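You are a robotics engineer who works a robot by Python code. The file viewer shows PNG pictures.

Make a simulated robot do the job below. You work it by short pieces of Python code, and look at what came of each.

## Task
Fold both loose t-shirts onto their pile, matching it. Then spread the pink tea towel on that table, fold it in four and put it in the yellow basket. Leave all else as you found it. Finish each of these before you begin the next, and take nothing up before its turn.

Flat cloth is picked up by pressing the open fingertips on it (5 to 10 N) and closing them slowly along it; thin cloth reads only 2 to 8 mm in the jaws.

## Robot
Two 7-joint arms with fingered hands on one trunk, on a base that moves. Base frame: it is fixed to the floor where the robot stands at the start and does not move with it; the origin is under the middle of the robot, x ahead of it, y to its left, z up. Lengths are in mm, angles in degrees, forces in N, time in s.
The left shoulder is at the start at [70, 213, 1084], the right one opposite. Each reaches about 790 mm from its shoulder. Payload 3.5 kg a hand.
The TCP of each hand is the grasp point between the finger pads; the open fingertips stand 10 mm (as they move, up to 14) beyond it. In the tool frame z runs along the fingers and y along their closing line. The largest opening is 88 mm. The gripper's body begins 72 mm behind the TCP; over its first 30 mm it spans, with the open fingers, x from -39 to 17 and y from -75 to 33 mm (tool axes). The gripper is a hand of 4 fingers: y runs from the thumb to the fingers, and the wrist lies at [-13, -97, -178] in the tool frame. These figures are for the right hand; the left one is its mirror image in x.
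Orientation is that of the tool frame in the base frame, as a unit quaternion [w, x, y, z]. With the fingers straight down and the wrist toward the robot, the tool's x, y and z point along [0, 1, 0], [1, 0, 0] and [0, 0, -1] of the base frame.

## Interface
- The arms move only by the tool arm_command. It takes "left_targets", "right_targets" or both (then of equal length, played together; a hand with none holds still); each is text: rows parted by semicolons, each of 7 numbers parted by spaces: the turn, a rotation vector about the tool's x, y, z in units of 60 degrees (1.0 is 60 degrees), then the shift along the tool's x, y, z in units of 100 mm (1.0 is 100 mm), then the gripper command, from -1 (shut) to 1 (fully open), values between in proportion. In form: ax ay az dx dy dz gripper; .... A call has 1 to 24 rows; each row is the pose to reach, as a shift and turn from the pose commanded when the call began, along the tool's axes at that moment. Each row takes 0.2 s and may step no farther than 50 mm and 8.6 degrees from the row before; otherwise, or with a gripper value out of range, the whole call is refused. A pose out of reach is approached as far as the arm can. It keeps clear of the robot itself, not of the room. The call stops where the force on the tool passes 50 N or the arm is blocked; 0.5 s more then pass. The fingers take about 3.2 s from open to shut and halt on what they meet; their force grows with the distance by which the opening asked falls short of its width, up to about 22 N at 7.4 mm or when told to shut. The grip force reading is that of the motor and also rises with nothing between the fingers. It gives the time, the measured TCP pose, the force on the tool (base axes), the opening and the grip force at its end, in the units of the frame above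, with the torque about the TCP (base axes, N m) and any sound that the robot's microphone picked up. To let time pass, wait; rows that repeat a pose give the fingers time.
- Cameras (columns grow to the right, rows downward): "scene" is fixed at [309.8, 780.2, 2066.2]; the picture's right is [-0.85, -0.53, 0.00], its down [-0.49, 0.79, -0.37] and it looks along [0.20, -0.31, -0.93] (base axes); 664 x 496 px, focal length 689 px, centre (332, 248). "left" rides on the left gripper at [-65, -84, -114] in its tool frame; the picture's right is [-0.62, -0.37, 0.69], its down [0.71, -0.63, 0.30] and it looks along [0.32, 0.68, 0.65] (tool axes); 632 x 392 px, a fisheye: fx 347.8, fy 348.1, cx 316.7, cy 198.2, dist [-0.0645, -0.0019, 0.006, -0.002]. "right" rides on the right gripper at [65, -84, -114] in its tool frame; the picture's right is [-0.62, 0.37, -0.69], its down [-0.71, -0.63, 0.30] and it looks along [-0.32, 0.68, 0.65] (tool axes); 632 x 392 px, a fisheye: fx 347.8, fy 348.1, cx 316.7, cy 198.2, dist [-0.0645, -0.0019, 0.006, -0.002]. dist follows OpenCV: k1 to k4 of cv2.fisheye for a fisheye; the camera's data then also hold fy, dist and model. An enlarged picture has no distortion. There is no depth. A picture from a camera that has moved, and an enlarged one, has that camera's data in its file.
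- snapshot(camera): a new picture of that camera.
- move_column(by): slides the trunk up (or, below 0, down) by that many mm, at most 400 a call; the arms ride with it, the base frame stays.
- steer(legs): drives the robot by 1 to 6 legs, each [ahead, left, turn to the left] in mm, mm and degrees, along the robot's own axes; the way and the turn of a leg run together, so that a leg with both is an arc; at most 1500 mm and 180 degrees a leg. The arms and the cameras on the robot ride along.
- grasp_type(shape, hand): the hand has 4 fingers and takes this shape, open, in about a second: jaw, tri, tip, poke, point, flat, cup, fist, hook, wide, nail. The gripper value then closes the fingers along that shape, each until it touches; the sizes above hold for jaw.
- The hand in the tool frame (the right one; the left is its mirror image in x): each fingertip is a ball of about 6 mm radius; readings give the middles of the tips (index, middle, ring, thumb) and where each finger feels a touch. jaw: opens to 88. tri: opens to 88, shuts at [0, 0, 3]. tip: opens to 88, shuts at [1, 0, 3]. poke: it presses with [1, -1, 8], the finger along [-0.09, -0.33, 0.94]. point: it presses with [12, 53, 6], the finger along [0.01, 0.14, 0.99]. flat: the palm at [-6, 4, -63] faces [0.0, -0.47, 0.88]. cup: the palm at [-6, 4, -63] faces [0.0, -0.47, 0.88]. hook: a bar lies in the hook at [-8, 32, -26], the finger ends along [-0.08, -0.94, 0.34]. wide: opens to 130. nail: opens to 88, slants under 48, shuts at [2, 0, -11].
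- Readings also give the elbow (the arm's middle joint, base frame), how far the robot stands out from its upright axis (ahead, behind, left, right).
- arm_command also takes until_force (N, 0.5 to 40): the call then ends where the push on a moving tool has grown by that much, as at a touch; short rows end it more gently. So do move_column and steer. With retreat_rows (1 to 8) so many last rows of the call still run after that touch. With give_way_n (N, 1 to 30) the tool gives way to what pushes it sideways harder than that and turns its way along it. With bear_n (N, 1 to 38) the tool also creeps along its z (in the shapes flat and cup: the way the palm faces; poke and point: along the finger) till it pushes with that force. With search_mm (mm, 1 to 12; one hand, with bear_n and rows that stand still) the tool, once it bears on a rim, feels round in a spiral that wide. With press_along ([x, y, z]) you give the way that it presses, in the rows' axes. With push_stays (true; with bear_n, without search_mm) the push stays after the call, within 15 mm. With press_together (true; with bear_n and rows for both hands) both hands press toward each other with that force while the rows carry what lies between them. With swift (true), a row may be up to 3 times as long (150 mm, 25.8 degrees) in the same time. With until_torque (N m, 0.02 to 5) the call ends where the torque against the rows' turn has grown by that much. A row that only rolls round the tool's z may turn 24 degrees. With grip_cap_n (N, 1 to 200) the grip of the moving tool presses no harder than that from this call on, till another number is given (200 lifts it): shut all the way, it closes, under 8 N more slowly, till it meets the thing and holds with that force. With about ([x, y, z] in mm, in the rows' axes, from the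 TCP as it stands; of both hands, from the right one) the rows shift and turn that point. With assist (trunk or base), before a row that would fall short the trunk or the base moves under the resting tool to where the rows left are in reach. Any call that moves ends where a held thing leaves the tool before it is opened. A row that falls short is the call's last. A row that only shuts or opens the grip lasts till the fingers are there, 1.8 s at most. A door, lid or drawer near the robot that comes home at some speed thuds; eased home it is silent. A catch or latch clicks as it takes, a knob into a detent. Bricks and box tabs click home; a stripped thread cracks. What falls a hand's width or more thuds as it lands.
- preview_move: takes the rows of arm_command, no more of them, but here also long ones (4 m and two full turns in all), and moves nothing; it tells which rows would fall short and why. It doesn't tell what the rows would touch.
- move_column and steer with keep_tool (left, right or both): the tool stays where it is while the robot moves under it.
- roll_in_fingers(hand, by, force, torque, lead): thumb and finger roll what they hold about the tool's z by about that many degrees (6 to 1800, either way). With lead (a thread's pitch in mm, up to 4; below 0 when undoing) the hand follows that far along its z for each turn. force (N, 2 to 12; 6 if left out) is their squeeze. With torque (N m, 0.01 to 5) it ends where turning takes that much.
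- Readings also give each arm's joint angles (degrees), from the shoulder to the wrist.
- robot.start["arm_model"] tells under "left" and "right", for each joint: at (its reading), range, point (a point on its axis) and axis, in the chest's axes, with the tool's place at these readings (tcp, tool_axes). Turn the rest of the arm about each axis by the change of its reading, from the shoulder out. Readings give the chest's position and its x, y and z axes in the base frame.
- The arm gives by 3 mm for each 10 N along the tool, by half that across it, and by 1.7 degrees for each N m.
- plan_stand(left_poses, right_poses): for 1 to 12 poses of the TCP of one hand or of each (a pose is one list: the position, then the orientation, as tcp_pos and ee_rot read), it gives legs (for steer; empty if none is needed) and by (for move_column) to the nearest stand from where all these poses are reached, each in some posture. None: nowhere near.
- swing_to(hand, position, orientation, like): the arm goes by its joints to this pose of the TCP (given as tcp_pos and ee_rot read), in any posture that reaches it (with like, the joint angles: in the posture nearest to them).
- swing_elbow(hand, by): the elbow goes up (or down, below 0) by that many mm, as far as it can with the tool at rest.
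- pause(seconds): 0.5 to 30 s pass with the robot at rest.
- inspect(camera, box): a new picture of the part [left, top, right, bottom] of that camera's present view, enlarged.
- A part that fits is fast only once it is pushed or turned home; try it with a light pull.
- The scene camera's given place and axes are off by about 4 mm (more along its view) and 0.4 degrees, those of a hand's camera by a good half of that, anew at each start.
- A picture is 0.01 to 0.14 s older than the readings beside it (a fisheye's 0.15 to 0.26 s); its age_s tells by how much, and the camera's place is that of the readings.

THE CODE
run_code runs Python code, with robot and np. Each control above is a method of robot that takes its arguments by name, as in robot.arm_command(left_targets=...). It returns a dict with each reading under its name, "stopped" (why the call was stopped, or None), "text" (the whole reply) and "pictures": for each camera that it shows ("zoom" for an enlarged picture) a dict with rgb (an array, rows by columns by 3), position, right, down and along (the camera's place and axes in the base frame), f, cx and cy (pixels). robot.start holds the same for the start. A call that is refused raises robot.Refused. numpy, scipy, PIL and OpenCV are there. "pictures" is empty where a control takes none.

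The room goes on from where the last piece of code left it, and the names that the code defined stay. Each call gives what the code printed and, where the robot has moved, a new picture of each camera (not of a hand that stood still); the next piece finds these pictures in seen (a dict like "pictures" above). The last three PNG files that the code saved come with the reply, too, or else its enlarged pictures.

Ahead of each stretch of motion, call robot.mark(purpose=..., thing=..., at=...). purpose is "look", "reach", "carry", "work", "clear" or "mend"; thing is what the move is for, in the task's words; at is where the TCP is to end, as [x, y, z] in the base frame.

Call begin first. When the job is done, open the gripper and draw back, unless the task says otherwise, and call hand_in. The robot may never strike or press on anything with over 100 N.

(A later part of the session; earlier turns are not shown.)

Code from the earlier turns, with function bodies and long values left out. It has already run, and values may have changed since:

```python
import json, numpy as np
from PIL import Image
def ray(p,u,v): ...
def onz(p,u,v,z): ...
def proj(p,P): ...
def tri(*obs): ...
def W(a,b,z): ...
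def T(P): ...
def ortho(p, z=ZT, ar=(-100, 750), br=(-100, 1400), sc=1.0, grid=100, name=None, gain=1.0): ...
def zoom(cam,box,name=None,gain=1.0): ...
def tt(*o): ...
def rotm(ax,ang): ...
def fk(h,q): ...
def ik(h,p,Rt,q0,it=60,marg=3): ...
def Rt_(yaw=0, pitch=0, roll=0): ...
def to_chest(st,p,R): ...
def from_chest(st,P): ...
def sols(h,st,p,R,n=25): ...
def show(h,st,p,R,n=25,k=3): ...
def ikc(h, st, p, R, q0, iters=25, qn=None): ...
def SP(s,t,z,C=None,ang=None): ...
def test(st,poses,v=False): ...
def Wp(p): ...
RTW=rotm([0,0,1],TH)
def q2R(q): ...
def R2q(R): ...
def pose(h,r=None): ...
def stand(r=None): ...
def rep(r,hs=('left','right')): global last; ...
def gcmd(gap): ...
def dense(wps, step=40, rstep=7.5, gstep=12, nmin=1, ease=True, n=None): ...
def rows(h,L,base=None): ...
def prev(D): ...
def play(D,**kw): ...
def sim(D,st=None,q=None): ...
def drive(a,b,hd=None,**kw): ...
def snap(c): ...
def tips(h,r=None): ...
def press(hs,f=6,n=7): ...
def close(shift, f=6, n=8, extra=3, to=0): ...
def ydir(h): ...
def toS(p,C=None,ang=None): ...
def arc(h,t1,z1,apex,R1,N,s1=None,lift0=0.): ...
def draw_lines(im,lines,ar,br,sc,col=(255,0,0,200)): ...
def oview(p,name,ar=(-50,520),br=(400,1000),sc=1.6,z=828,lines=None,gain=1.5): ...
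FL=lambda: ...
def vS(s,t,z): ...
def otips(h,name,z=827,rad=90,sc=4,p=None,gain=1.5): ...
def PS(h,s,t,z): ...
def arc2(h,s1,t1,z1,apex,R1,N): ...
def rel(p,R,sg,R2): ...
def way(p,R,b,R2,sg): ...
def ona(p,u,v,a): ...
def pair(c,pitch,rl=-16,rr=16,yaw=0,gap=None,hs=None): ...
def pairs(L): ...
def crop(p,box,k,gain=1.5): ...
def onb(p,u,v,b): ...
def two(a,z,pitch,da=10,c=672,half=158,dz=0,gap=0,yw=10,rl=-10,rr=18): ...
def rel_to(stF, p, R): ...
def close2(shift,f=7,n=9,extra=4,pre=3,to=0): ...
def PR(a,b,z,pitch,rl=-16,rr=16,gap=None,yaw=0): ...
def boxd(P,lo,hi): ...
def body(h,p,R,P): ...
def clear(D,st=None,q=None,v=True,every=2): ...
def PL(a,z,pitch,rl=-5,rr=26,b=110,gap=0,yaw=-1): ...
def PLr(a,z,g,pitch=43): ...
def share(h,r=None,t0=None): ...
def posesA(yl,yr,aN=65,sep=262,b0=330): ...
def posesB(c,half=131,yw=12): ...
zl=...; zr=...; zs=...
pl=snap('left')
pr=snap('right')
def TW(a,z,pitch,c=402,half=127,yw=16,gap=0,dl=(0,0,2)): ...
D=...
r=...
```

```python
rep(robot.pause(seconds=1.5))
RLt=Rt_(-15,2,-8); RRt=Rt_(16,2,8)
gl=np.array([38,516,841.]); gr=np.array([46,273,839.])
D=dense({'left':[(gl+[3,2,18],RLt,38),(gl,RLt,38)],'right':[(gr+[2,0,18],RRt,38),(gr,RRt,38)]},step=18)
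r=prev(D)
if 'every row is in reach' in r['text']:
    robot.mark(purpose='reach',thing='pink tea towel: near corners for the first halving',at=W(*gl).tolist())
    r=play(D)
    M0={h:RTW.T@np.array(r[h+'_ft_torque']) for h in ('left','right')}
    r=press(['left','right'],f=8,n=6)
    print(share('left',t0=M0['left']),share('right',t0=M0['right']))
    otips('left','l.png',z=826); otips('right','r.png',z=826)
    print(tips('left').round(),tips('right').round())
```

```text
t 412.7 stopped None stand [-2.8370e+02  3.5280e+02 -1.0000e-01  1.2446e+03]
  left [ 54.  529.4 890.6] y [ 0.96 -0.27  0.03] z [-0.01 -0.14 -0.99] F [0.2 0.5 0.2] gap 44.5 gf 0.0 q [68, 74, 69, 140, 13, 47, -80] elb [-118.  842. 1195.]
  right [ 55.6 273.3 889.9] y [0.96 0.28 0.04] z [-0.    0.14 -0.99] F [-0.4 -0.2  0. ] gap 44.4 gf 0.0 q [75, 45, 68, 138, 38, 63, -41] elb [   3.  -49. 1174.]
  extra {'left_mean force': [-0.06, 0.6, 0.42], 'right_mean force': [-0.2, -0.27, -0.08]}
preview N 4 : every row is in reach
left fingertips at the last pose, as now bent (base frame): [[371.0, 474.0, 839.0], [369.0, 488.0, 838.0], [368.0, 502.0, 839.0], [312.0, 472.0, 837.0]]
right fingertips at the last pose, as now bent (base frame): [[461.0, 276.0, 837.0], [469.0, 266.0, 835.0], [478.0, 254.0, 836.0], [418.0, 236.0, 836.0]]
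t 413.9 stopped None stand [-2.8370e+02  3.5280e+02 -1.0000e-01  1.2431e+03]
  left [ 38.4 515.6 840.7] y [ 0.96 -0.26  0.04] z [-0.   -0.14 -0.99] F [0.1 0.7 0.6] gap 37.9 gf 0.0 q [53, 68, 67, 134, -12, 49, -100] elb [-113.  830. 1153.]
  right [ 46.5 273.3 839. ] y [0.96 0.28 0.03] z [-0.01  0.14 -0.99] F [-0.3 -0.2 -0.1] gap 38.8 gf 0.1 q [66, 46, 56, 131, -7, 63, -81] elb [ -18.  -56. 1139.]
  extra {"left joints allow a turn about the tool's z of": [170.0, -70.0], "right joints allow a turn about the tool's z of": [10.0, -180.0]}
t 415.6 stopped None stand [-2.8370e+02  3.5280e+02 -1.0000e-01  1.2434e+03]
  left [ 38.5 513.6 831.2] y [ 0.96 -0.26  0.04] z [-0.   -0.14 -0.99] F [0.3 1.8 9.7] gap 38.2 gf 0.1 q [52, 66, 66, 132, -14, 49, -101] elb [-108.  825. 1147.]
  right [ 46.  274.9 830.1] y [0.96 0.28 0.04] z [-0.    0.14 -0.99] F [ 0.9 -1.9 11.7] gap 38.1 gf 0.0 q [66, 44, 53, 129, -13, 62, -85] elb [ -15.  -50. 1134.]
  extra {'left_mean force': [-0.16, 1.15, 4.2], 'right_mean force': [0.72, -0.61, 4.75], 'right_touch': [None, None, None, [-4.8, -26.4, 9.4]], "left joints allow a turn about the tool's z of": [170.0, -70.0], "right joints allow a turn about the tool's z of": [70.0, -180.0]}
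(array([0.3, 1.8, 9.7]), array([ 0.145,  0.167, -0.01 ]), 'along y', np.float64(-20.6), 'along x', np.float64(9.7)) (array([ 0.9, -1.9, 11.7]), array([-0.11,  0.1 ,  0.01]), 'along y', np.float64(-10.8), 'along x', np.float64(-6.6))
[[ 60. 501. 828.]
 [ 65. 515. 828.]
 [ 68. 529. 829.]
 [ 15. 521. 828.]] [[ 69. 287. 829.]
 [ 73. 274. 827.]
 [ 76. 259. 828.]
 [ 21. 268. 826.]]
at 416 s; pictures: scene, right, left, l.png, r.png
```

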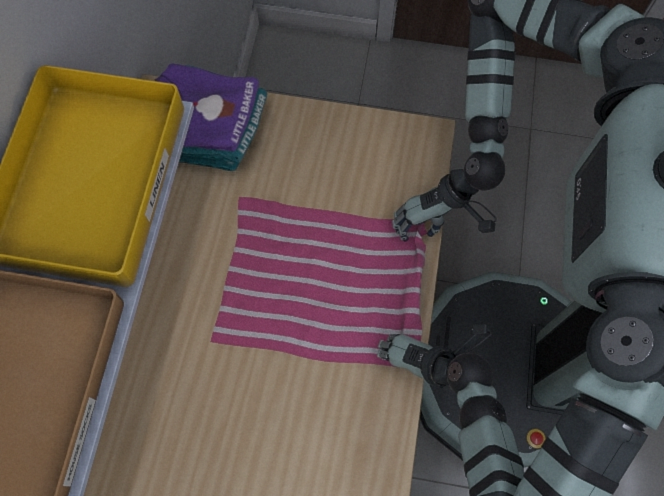

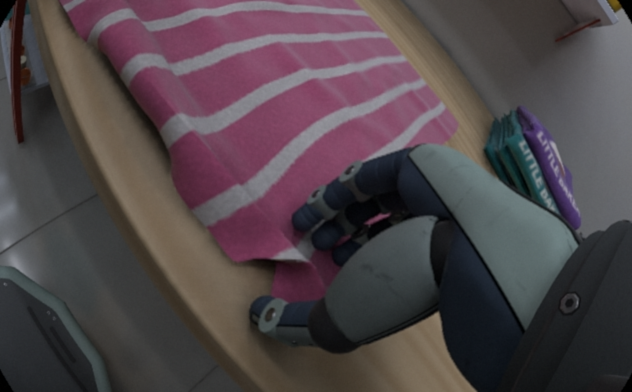

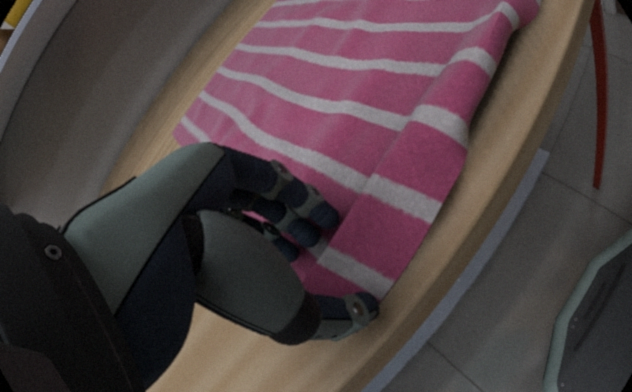

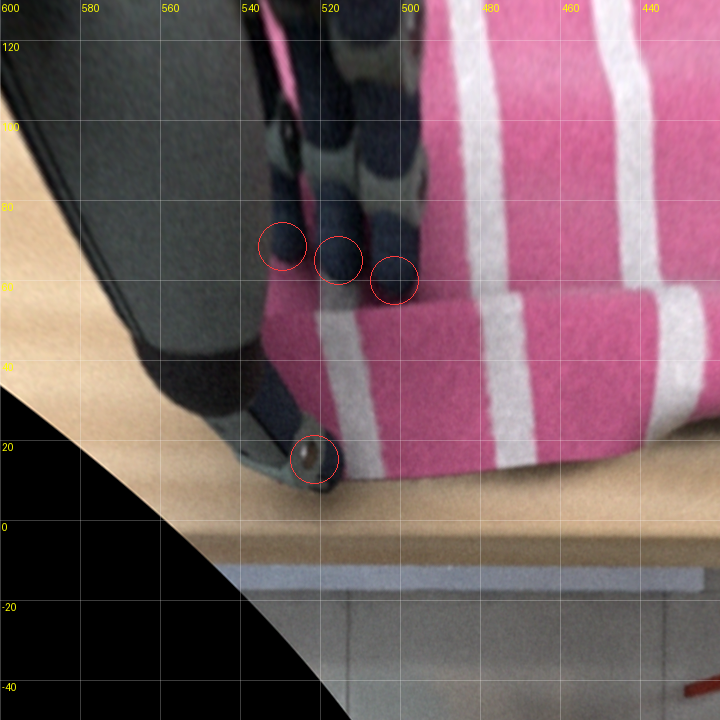

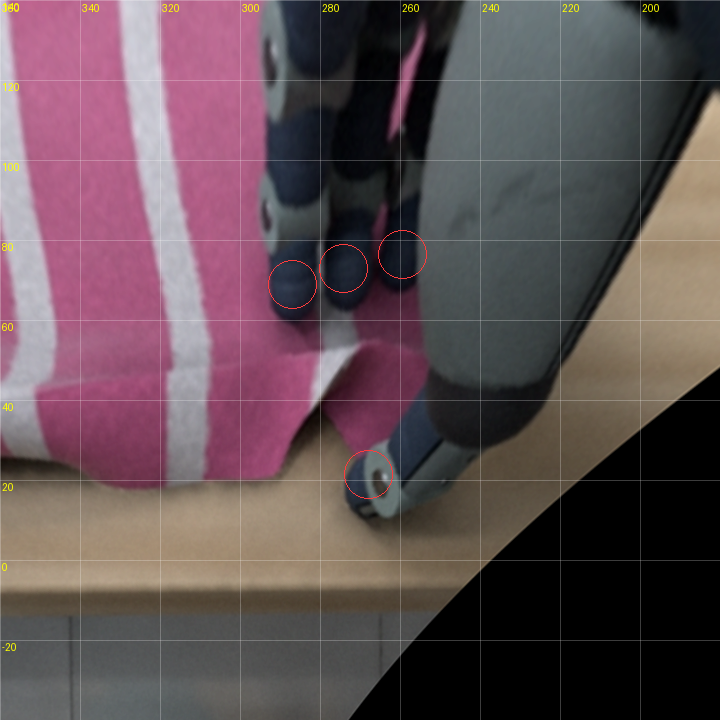

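```python
pR,RR=pose('right'); pL,RL=pose('left'); RLt=Rt_(-15,1.6,-8); RRt=Rt_(16,2,8)
n=10
D={'left':[(pL+12*ydir('left')*min(1,(i+1)/n),RLt,38*(1-min(1,(i+1)/n))) for i in range(n+3)],
   'right':[(pR+12*ydir('right')*min(1,(i+1)/n),RRt,38*(1-min(1,(i+1)/n))) for i in range(n+3)]}
robot.mark(purpose='work',thing='pink tea towel: pinch both near corners',at=W(*D['left'][-1][0]).tolist())
r=play(D,bear_n=8)
p=snap('scene'); oview(p,'o.png',ar=(-60,520),br=(150,650),sc=1.8,z=827)
zoom('left',[250,150,450,350],'l.png',1.6); zoom('right',[190,150,390,350],'r.png',1.6)
```

```text
t 418.7 stopped None stand [-2.8370e+02  3.5280e+02 -1.0000e-01  1.2433e+03]
  left [ 51.5 509.8 829.6] y [ 0.96 -0.26  0.04] z [-0.   -0.15 -0.99] F [ 2.  -0.2  8.3] gap 3.1 gf 22.5 q [54, 65, 67, 131, -10, 48, -96] elb [ -99.  821. 1147.]
  right [ 58.1 278.6 829.2] y [0.96 0.27 0.03] z [-0.01  0.14 -0.99] F [1.4 0.6 7.7] gap 5.8 gf 21.9 q [66, 44, 58, 127, -2, 62, -76] elb [ -11.  -46. 1136.]
  extra {'left_mean force': [1.15, 0.84, 8.35], 'right_mean force': [0.69, 1.41, 8.18], "left joints allow a turn about the tool's z of": [180.0, -80.0], "right joints allow a turn about the tool's z of": [10.0, -180.0]}
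at 419 s; pictures: scene, right, left, o.png, l.png, r.png
```

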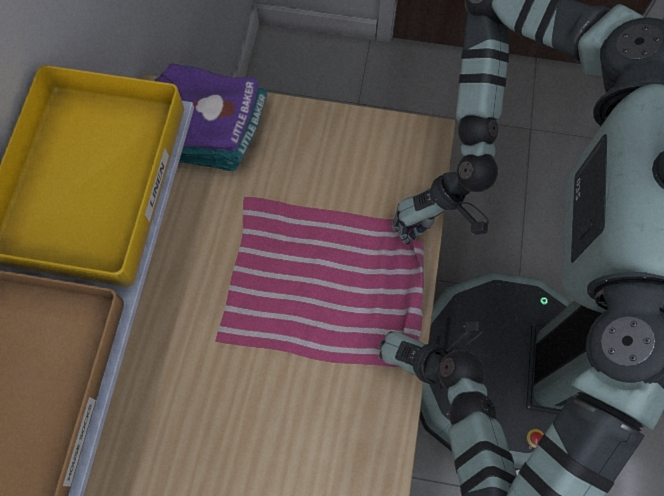

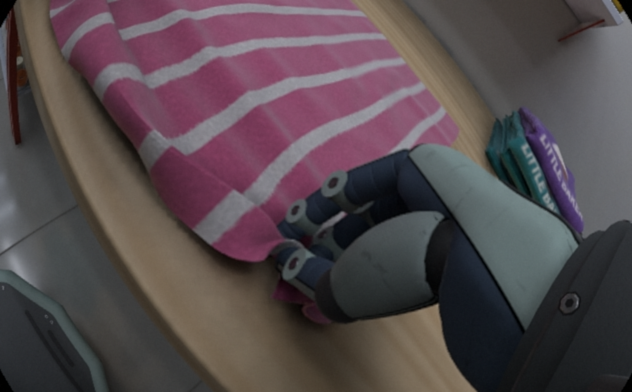

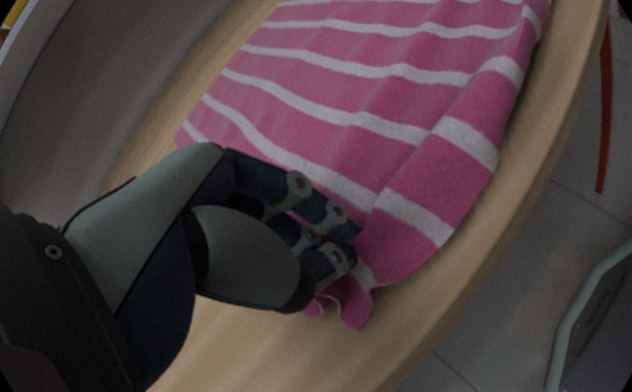

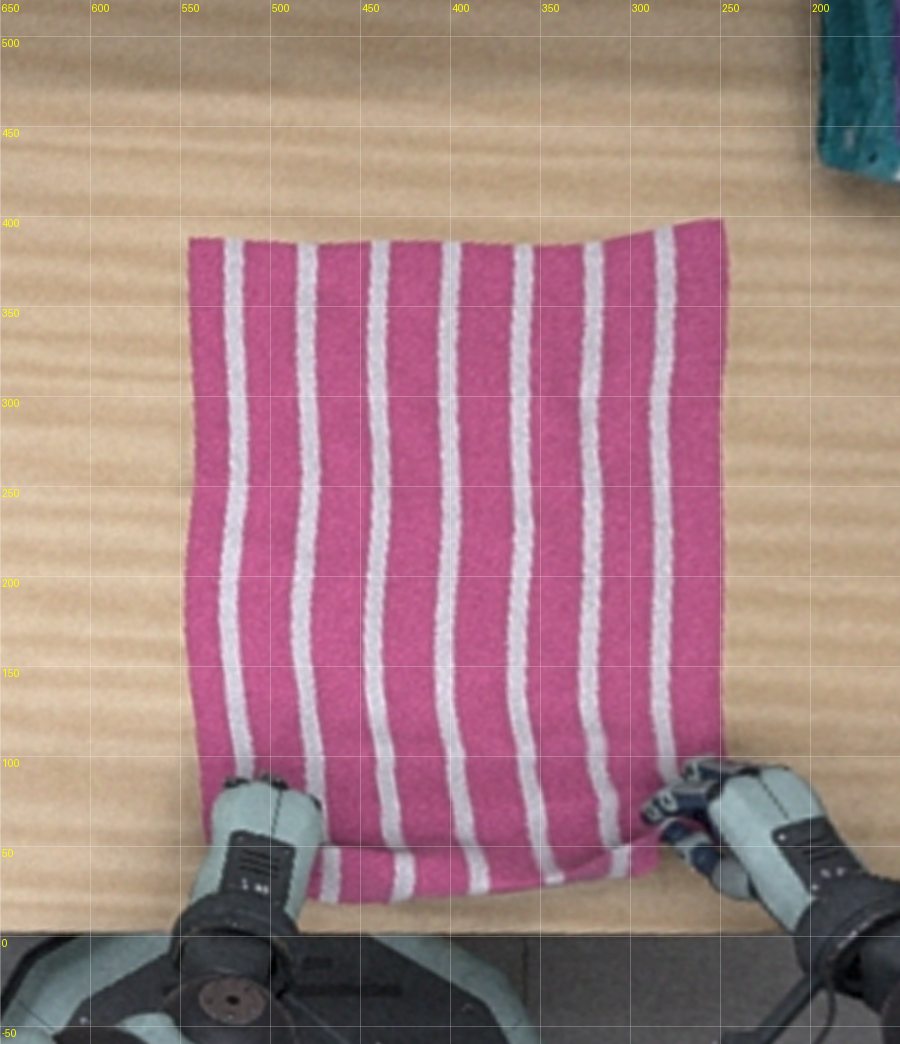

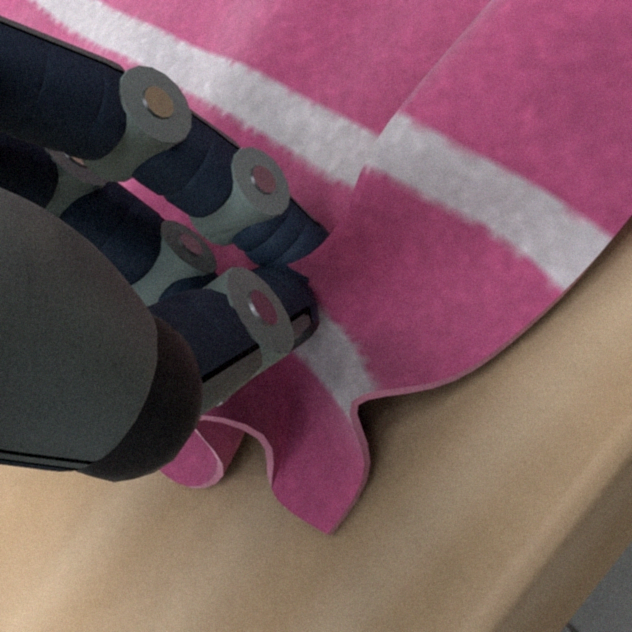

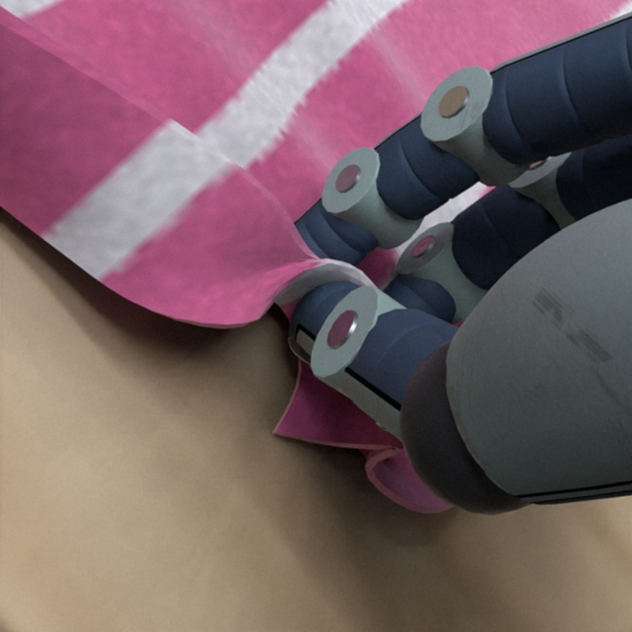

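```python
SC=np.array([0.,0.]); sang=0.; OFF={'left':np.zeros(3),'right':np.zeros(3)}
D={'left':arc('left',520,852,118,Rt_(-15,-6,-8),18,s1=346),'right':arc('right',276,851,118,Rt_(16,-6,8),18,s1=351)}
r=prev(D)
if 'every row is in reach' in r['text']:
    robot.mark(purpose='work',thing='pink tea towel: first halving',at=W(*D['left'][-1][0]).tolist())
    r=play(D)
    p=zoom('scene',[170,170,370,380]); oview(p,'o.png',ar=(120,460),br=(190,610),sc=2.2,z=830)
```

```text
preview N 18 : every row is in reach
left fingertips at the last pose, as now bent (base frame): [[628.0, 589.0, 846.0], [624.0, 607.0, 845.0], [620.0, 621.0, 845.0], [621.0, 595.0, 849.0]]
right fingertips at the last pose, as now bent (base frame): [[721.0, 386.0, 844.0], [732.0, 371.0, 842.0], [736.0, 357.0, 844.0], [720.0, 375.0, 847.0]]
t 423.7 stopped None stand [-2.8370e+02  3.5280e+02 -1.0000e-01  1.2435e+03]
  left [345.1 522.6 847.7] y [ 0.96 -0.26 -0.11] z [-0.14 -0.1  -0.99] F [-0.1 -0.8  0.5] gap 0.0 gf 21.6 q [78, 28, 76, 59, 36, 2, -70] elb [  53.  680. 1180.]
  right [351.1 276.3 846. ] y [ 0.95  0.28 -0.1 ] z [-0.14  0.11 -0.99] F [-0.1  0.7 -0.6] gap 1.0 gf 21.9 q [78, 14, 74, 51, 36, 4, -65] elb [  70.   92. 1175.]
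  extra {"left joints allow a turn about the tool's z of": [40.0, -60.0], "right joints allow a turn about the tool's z of": [40.0, -40.0]}
at 424 s; pictures: scene, right, left, o.png
```

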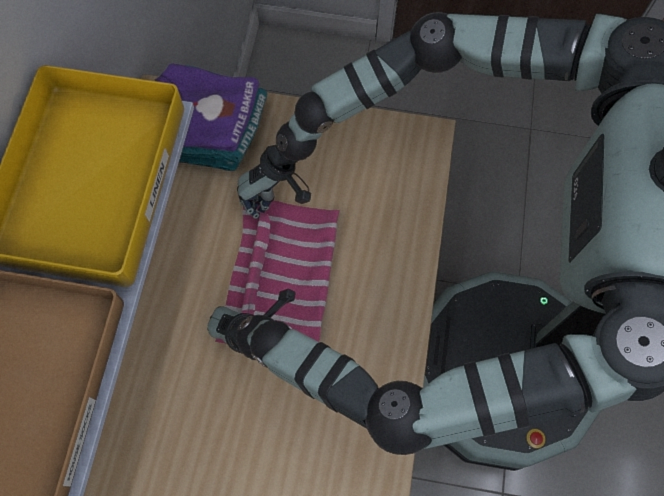

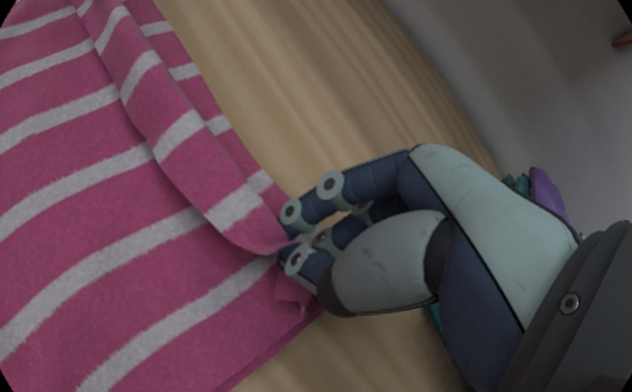

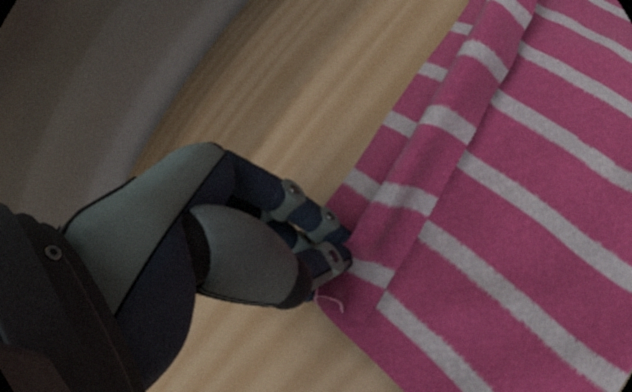

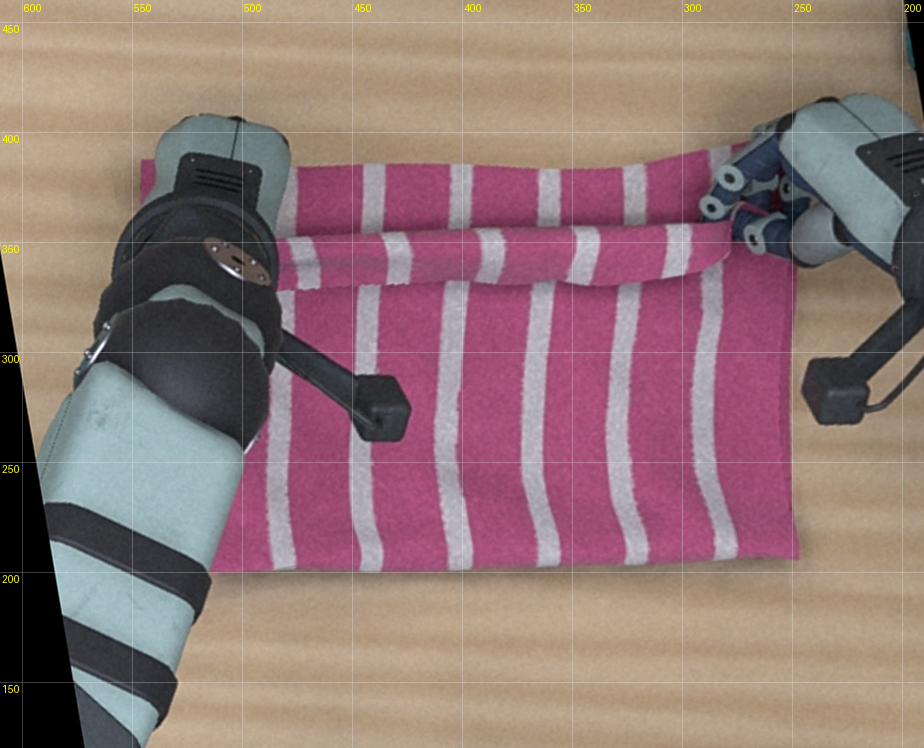

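```python
pL,RL=pose('left'); pR,RR=pose('right')
def both(da,zl,zr,pitch,g,db=0): return {'left':(np.array([pL[0]+da,pL[1]+db,zl]),Rt_(-12,pitch,-8),g),'right':(np.array([pR[0]+da,pR[1]-db,zr]),Rt_(13,pitch,8),g)}
D=dense(pairs([both(0,841,840,0,0),both(12,842,841,10,24),both(34,844,843,18,36,1),both(66,845,844,20,36,2),both(74,866,865,18,36,2),both(40,900,899,10,36,2)]),step=14,gstep=8)
r=prev(D)
if 'every row is in reach' in r['text']:
    robot.mark(purpose='work',thing='pink tea towel: let go and unroll its edge',at=W(*D['left'][-1][0]).tolist())
    r=play(D)
    p=zoom('scene',[170,170,370,380]); oview(p,'o.png',ar=(120,460),br=(190,610),sc=2.2,z=830)
```

```text
preview N 14 : every row is in reach
left fingertips at the last pose, as now bent (base frame): [[667.0, 611.0, 898.0], [661.0, 626.0, 898.0], [655.0, 638.0, 896.0], [659.0, 615.0, 901.0]]
right fingertips at the last pose, as now bent (base frame): [[758.0, 400.0, 899.0], [770.0, 384.0, 896.0], [771.0, 368.0, 897.0], [760.0, 389.0, 900.0]]
t 427.0 stopped None stand [-2.8370e+02  3.5280e+02 -1.0000e-01  1.2434e+03]
  left [385.1 524.1 900.6] y [ 0.96 -0.2   0.17] z [ 0.14 -0.17 -0.97] F [0.1 0.7 0.7] gap 35.4 gf 0.0 q [78, 36, 78, 69, 22, 12, -72] elb [  37.  714. 1186.]
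  right [390.8 273.6 898.5] y [0.96 0.22 0.16] z [ 0.13  0.18 -0.98] F [ 0.1 -0.1  0.1] gap 35.0 gf 0.1 q [79, 22, 77, 63, 24, 16, -66] elb [  62.   53. 1183.]
  extra {"left joints allow a turn about the tool's z of": [50.0, -100.0], "right joints allow a turn about the tool's z of": [80.0, -50.0]}
at 427 s; pictures: scene, right, left, o.png
```

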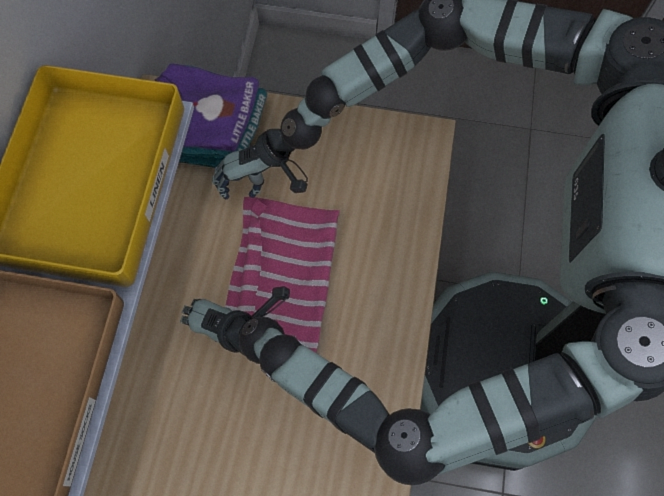

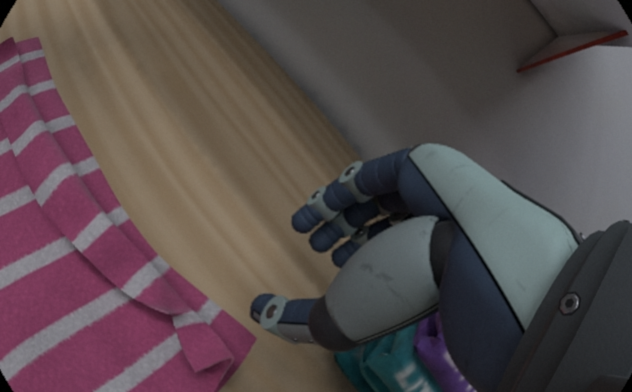

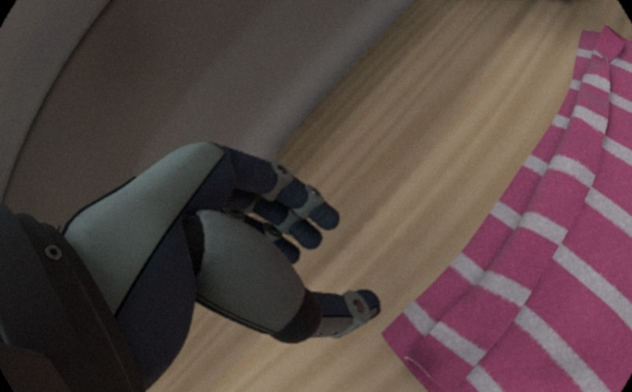

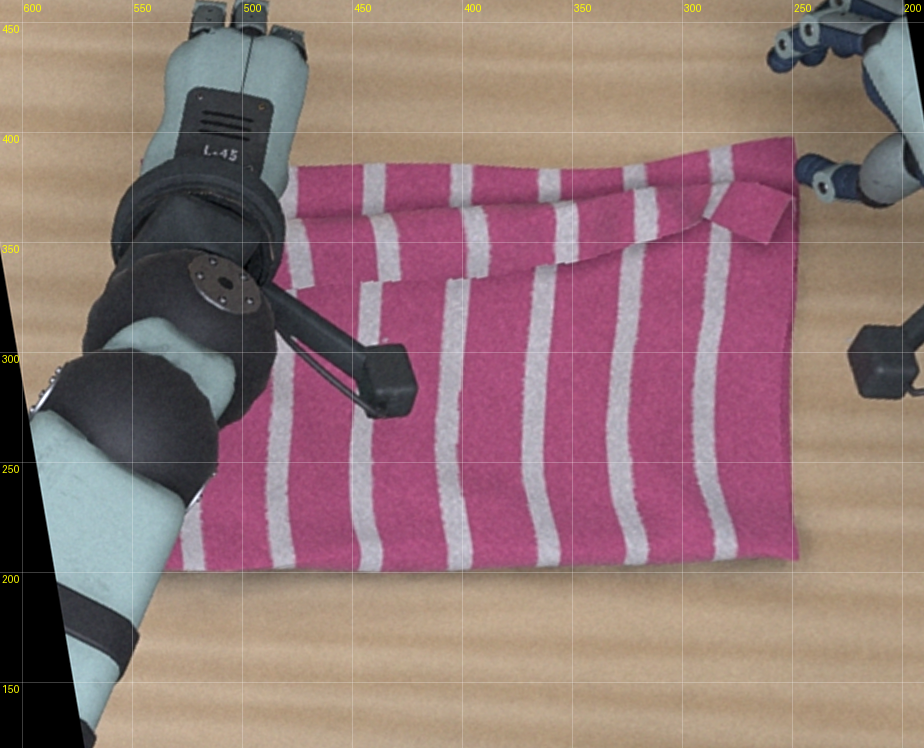

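```python
zl=zoom('left',[370,260,570,392],'l.png',1.8); zr=zoom('right',[70,230,270,392],'r.png',1.7)
pl=snap('left'); pr=snap('right')
a1=ortho(pl,z=829,ar=(290,420),br=(230,570),sc=3,gain=1.6,grid=20); a2=ortho(pr,z=829,ar=(290,420),br=(230,570),sc=3,gain=1.6,grid=20); a3=ortho(p,z=829,ar=(290,420),br=(230,570),sc=3,gain=1.6,grid=20)
Image.fromarray(np.vstack([np.array(x.convert('RGB')) for x in (a1,a2,a3)])).save('o.png')
```

```text
at 427 s; pictures: l.png, r.png, o.png
```

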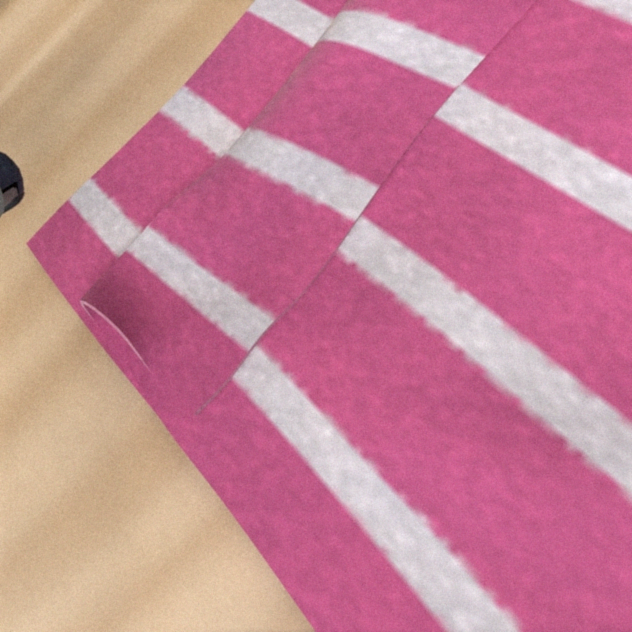

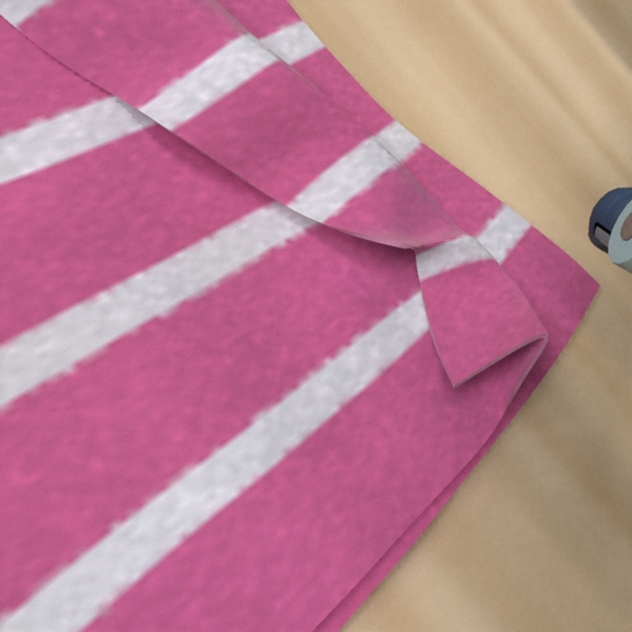

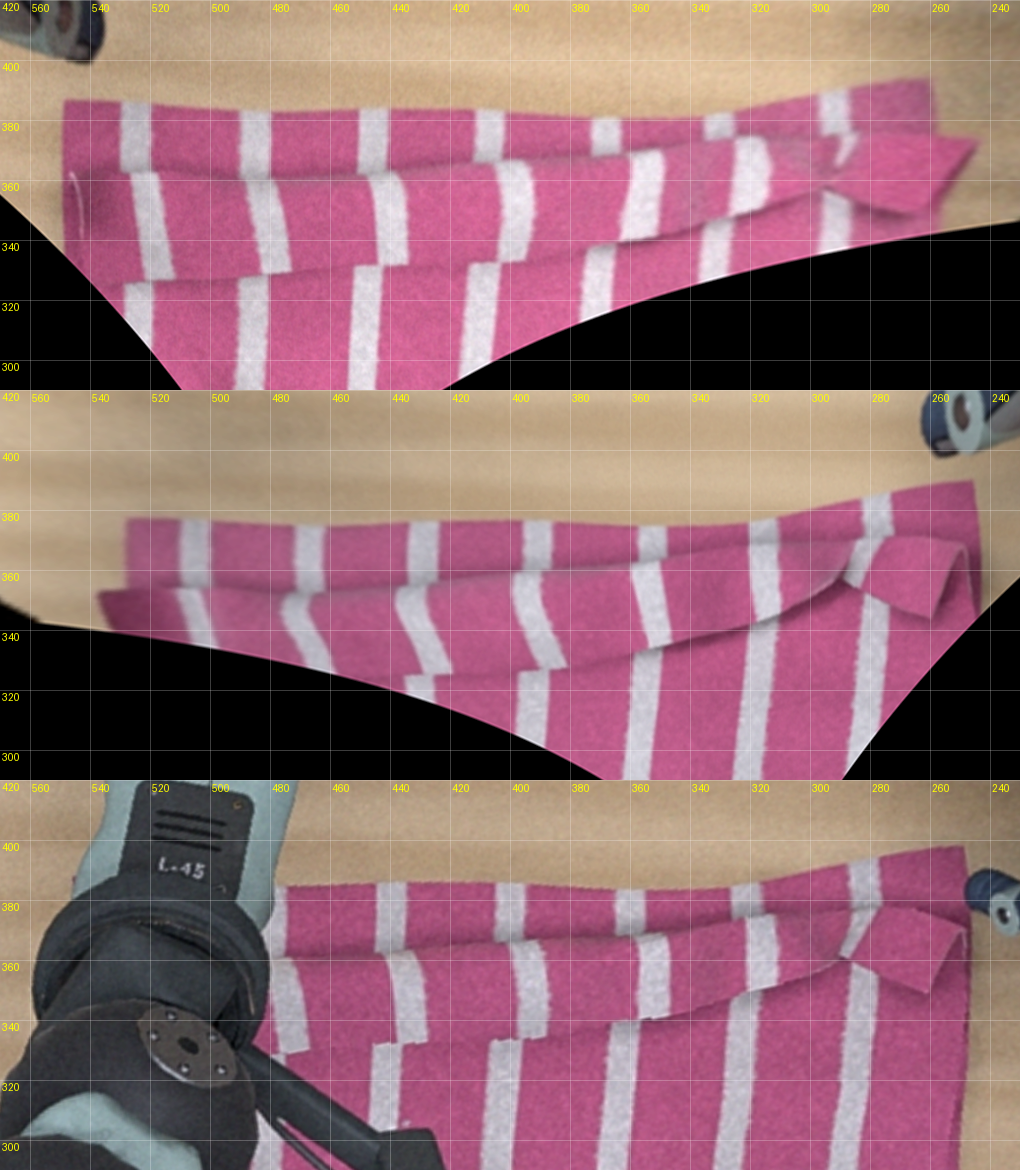

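```python
gl=np.array([314,492,843.]); gr=np.array([327,334,841.])
RLt=Rt_(0,3.8,-8); RRt=Rt_(0,3.8,8)
D=dense({'left':[(gl+[10,4,28],RLt,27),(gl,RLt,27)],'right':[(gr+[10,-8,28],RRt,27),(gr,RRt,27)]},step=24)
r=prev(D)
if 'every row is in reach' in r['text']:
    robot.mark(purpose='mend',thing='pink tea towel: open the folded-back strip',at=W(*gl).tolist())
    r=play(D)
    M0={h:RTW.T@np.array(r[h+'_ft_torque']) for h in ('left','right')}
    r=press(['left','right'],f=6,n=7)
    print(share('left',t0=M0['left']),share('right',t0=M0['right']))
    otips('left','l.png',z=828); otips('right','r.png',z=828)
    print(tips('left').round(1),tips('right').round(1))
```

```text
preview N 6 : every row is in reach
left fingertips at the last pose, as now bent (base frame): [[629.0, 563.0, 842.0], [624.0, 576.0, 840.0], [618.0, 589.0, 841.0], [582.0, 549.0, 839.0]]
right fingertips at the last pose, as now bent (base frame): [[698.0, 432.0, 840.0], [703.0, 420.0, 839.0], [709.0, 406.0, 840.0], [656.0, 409.0, 837.0]]
t 428.7 stopped None stand [-2.8370e+02  3.5280e+02 -1.0000e-01  1.2436e+03]
  left [313.2 492.6 843. ] y [ 1.   -0.    0.06] z [ 0.06 -0.14 -0.99] F [0.2 0.6 0.6] gap 28.1 gf 0.0 q [73, 35, 78, 82, 28, 32, -56] elb [  32.  711. 1161.]
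  right [327.1 334.3 841. ] y [1.   0.   0.07] z [ 0.07  0.14 -0.99] F [-0.  -0.3 -0.1] gap 27.9 gf 0.0 q [73, 13, 78, 68, 33, 36, -48] elb [  64.   98. 1152.]
  extra {"left joints allow a turn about the tool's z of": [90.0, -100.0], "right joints allow a turn about the tool's z of": [60.0, -80.0]}
t 430.6 stopped None stand [-2.8370e+02  3.5280e+02 -1.0000e-01  1.2435e+03]
  left [314.2 490.8 833.6] y [ 1.   -0.    0.06] z [ 0.06 -0.14 -0.99] F [-0.7  1.6  7.4] gap 28.1 gf 0.0 q [72, 34, 77, 80, 26, 32, -57] elb [  34.  704. 1156.]
  right [328.5 335.9 832.8] y [ 1.   -0.    0.07] z [ 0.07  0.14 -0.99] F [-0.6 -1.6  7.1] gap 27.0 gf 0.1 q [72, 12, 77, 65, 31, 34, -49] elb [  63.  105. 1147.]
  extra {'left_mean force': [-0.42, 0.66, 2.76], 'right_mean force': [-0.04, -0.94, 3.06], "left joints allow a turn about the tool's z of": [90.0, -100.0], "right joints allow a turn about the tool's z of": [60.0, -80.0]}
(array([-0.7,  1.6,  7.4]), array([ 0.037,  0.115, -0.01 ]), 'along y', np.float64(-15.5), 'along x', np.float64(4.8)) (array([-0.6, -1.6,  7.1]), array([-0.023,  0.128,  0.02 ]), 'along y', np.float64(-18.1), 'along x', np.float64(-3.0))
[[332.7 485.5 832.6]
 [333.6 499.3 831.3]
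 [334.1 514.4 832.2]
 [294.5 490.6 830.3]] [[347.6 340.6 831.3]
 [347.9 327.4 829.8]
 [348.6 312.5 831.4]
 [308.6 336.7 828.1]]
at 431 s; pictures: scene, right, left, l.png, r.png
```

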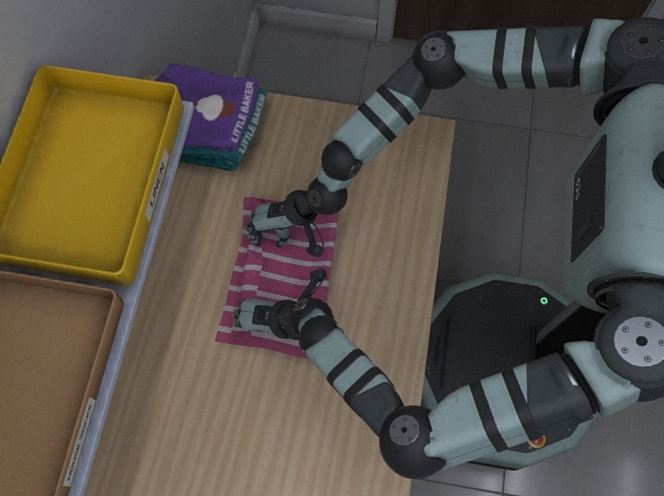

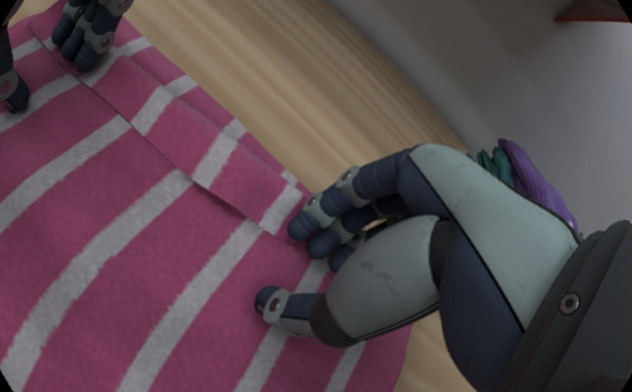

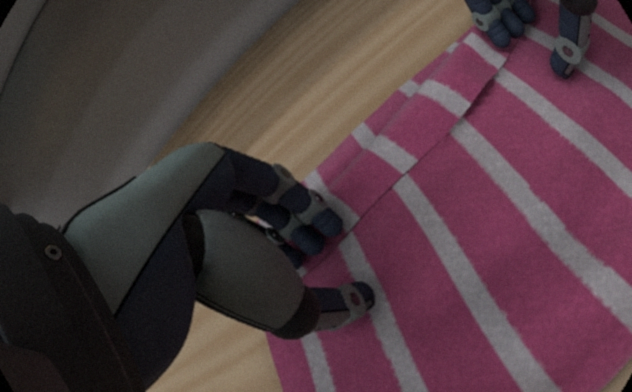

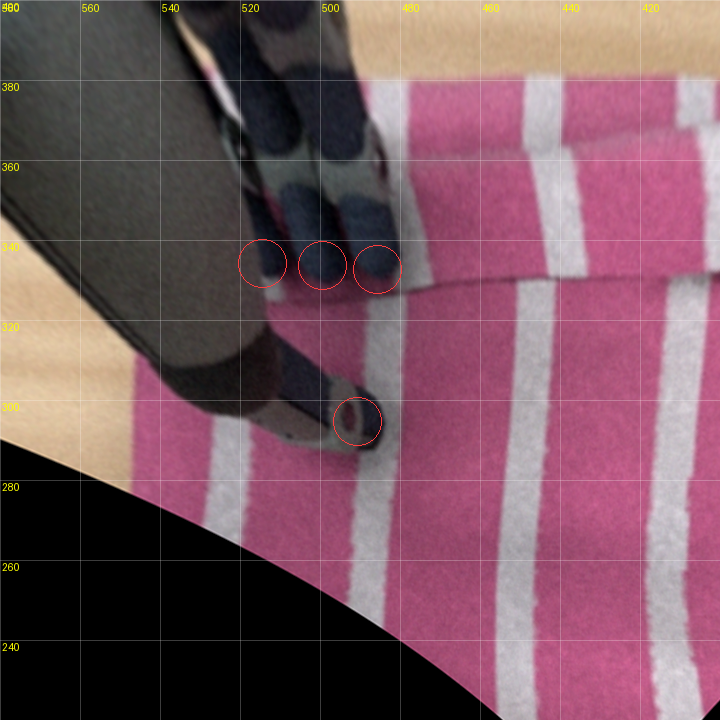

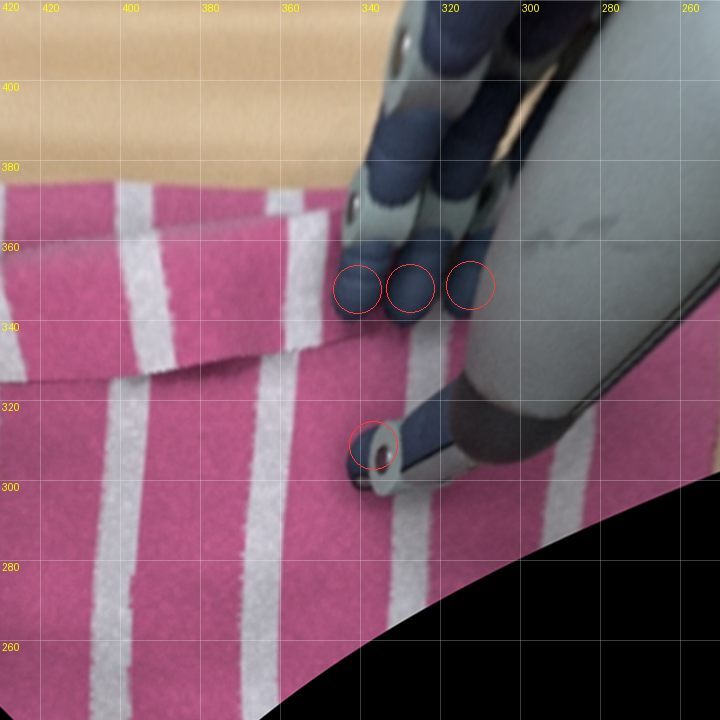

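```python
pL,RL=pose('left'); pR,RR=pose('right'); n=10
def sp(p,roll,p0,p1):
    L=[(p,Rt_(0,p0,roll),27)]
    for i in range(1,n+2):
        u=min(1,i/n); L.append((p+np.array([30.5*u,0,-1.0*u]),Rt_(0,p0+(p1-p0)*u,roll),27+61*u))
    return L
D={'left':sp(pL,-8,2.9,2.0),'right':sp(pR,8,2.7,2.1)}
robot.mark(purpose='mend',thing='pink tea towel: push the folded-back strip open',at=W(*D['left'][-1][0]).tolist())
r=play(D,bear_n=6)
print(share('left',t0=M0['left']),share('right',t0=M0['right']))
p=zoom('scene',[170,170,370,380]); oview(p,'o.png',ar=(120,460),br=(190,610),sc=2.2,z=830)
```

```text
t 433.5 stopped None stand [-2.8370e+02  3.5270e+02 -1.0000e-01  1.2437e+03]
  left [344.3 491.3 831.5] y [ 1.   -0.    0.04] z [ 0.04 -0.14 -0.99] F [-1.2  0.4  4.5] gap 87.6 gf 0.1 q [73, 28, 78, 69, 28, 25, -58] elb [  45.  680. 1156.]
  right [358.6 336.6 829.2] y [ 1.   -0.    0.04] z [ 0.04  0.14 -0.99] F [-1.5 -0.3  3.3] gap 86.0 gf 0.0 q [72, 6, 77, 50, 32, 26, -52] elb [  66.  138. 1147.]
  extra {'left_touch': [None, [13.2, 52.5, 9.3], None, None], 'right_touch': [None, [-12.9, 54.1, 8.7], None, None], "left joints allow a turn about the tool's z of": [70.0, -80.0], "right joints allow a turn about the tool's z of": [40.0, -60.0]}
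(array([-1.2,  0.4,  4.5]), array([0.021, 0.024, 0.   ]), 'along y', np.float64(-5.3), 'along x', np.float64(4.5)) (array([-1.5, -0.3,  3.3]), array([ 0.005, -0.067, -0.01 ]), 'along y', np.float64(20.3), 'along x', np.float64(1.4))
at 434 s; pictures: scene, right, left, o.png
```

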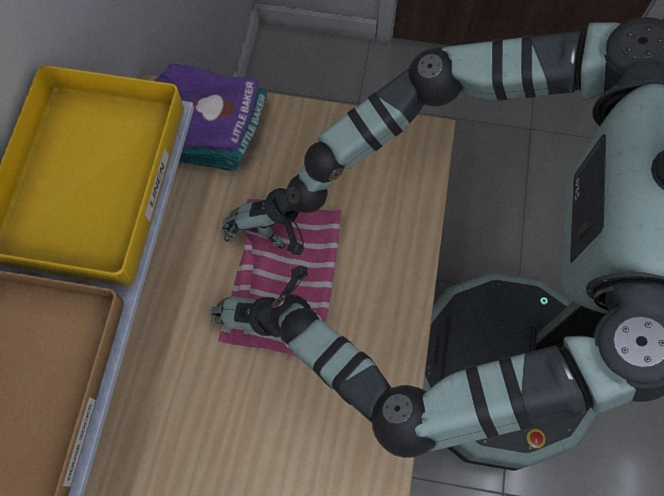

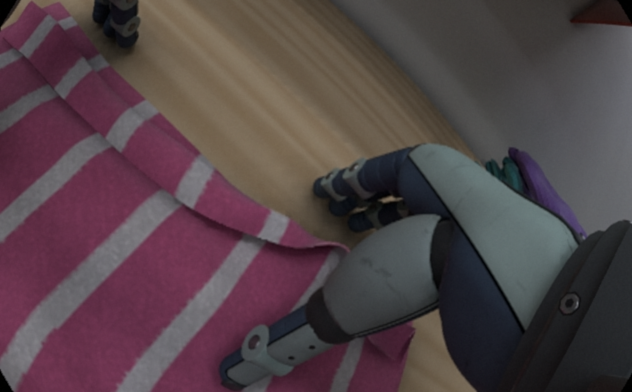

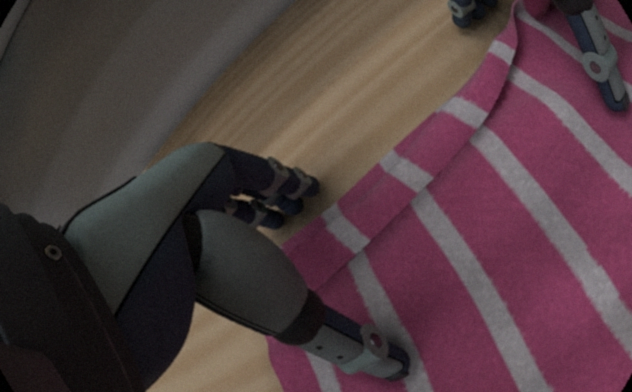

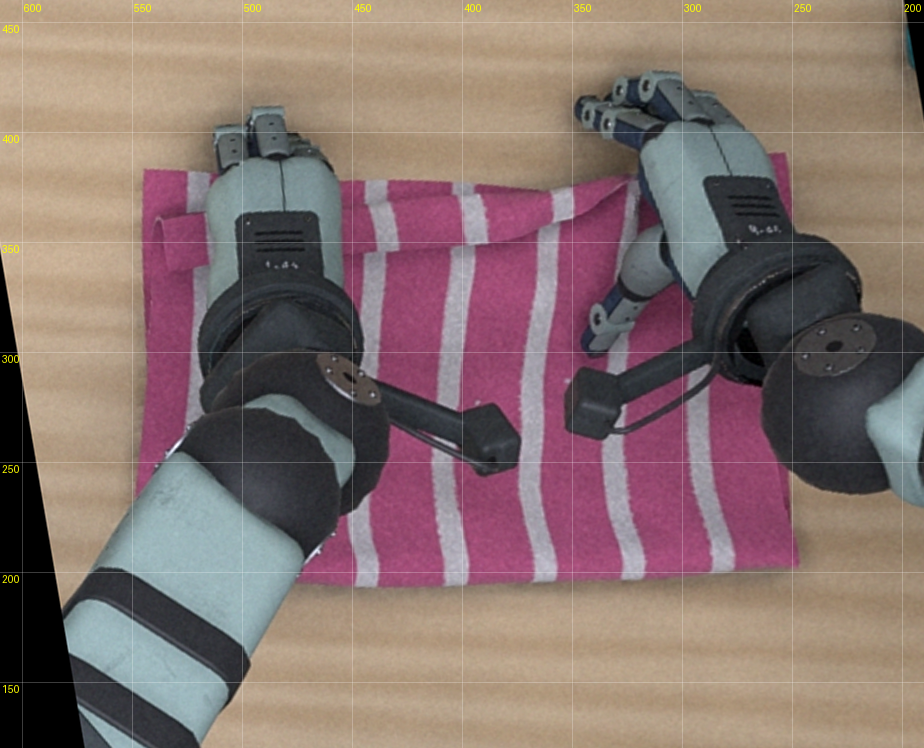

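```python
pL,RL=pose('left'); pR,RR=pose('right')
D=dense({'left':[(pL+[0,0,24],RL,84),(np.array([335,450,880.]),Rt_(-30,3,-8),50),(np.array([335,400,880.]),Rt_(-55,3,-8),26)],
         'right':[(pR+[0,0,24],RR,84),(np.array([335,290,885.]),Rt_(25,3,8),50),(np.array([320,235,890.]),Rt_(45,3,8),26)]},step=26,gstep=12)
r=prev(D)
if 'every row is in reach' in r['text']:
    robot.mark(purpose='mend',thing='pink tea towel: open the folded-back strip',at=W(335,400,880).tolist())
    r=play(D)
    p=zoom('scene',[170,170,370,380]); pl=snap('left'); pr=snap('right')
    a1=ortho(pl,z=829,ar=(290,420),br=(230,570),sc=3,gain=1.6,grid=20); a2=ortho(pr,z=829,ar=(290,420),br=(230,570),sc=3,gain=1.6,grid=20); a3=ortho(p,z=829,ar=(290,420),br=(230,570),sc=3,gain=1.6,grid=20)
    Image.fromarray(np.vstack([np.array(x.convert('RGB')) for x in (a1,a2,a3)])).save('o.png')
```

```text
preview N 10 : every row is in reach
left fingertips at the last pose, as now bent (base frame): [[699.0, 450.0, 879.0], [708.0, 461.0, 876.0], [716.0, 473.0, 876.0], [616.0, 510.0, 875.0]]
right fingertips at the last pose, as now bent (base frame): [[724.0, 372.0, 889.0], [737.0, 368.0, 886.0], [750.0, 361.0, 887.0], [689.0, 272.0, 886.0]]
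t 436.7 stopped None stand [-2.8370e+02  3.5280e+02 -1.0000e-01  1.2426e+03]
  left [336.2 399.6 877.7] y [ 0.57 -0.82  0.04] z [-0.09 -0.11 -0.99] F [-0.1  0.2  0.6] gap 24.5 gf 0.0 q [82, 15, 68, 49, 27, -24, -93] elb [  74.  618. 1190.]
  right [320.8 234.7 887.7] y [0.71 0.7  0.05] z [-0.07  0.13 -0.99] F [-0.   0.2 -0.1] gap 24.8 gf 0.1 q [84, 31, 68, 68, 25, -14, -87] elb [  50.   11. 1205.]
  extra {"left joints allow a turn about the tool's z of": [20.0, -90.0], "right joints allow a turn about the tool's z of": [100.0, -40.0]}
at 437 s; pictures: scene, right, left, o.png
```

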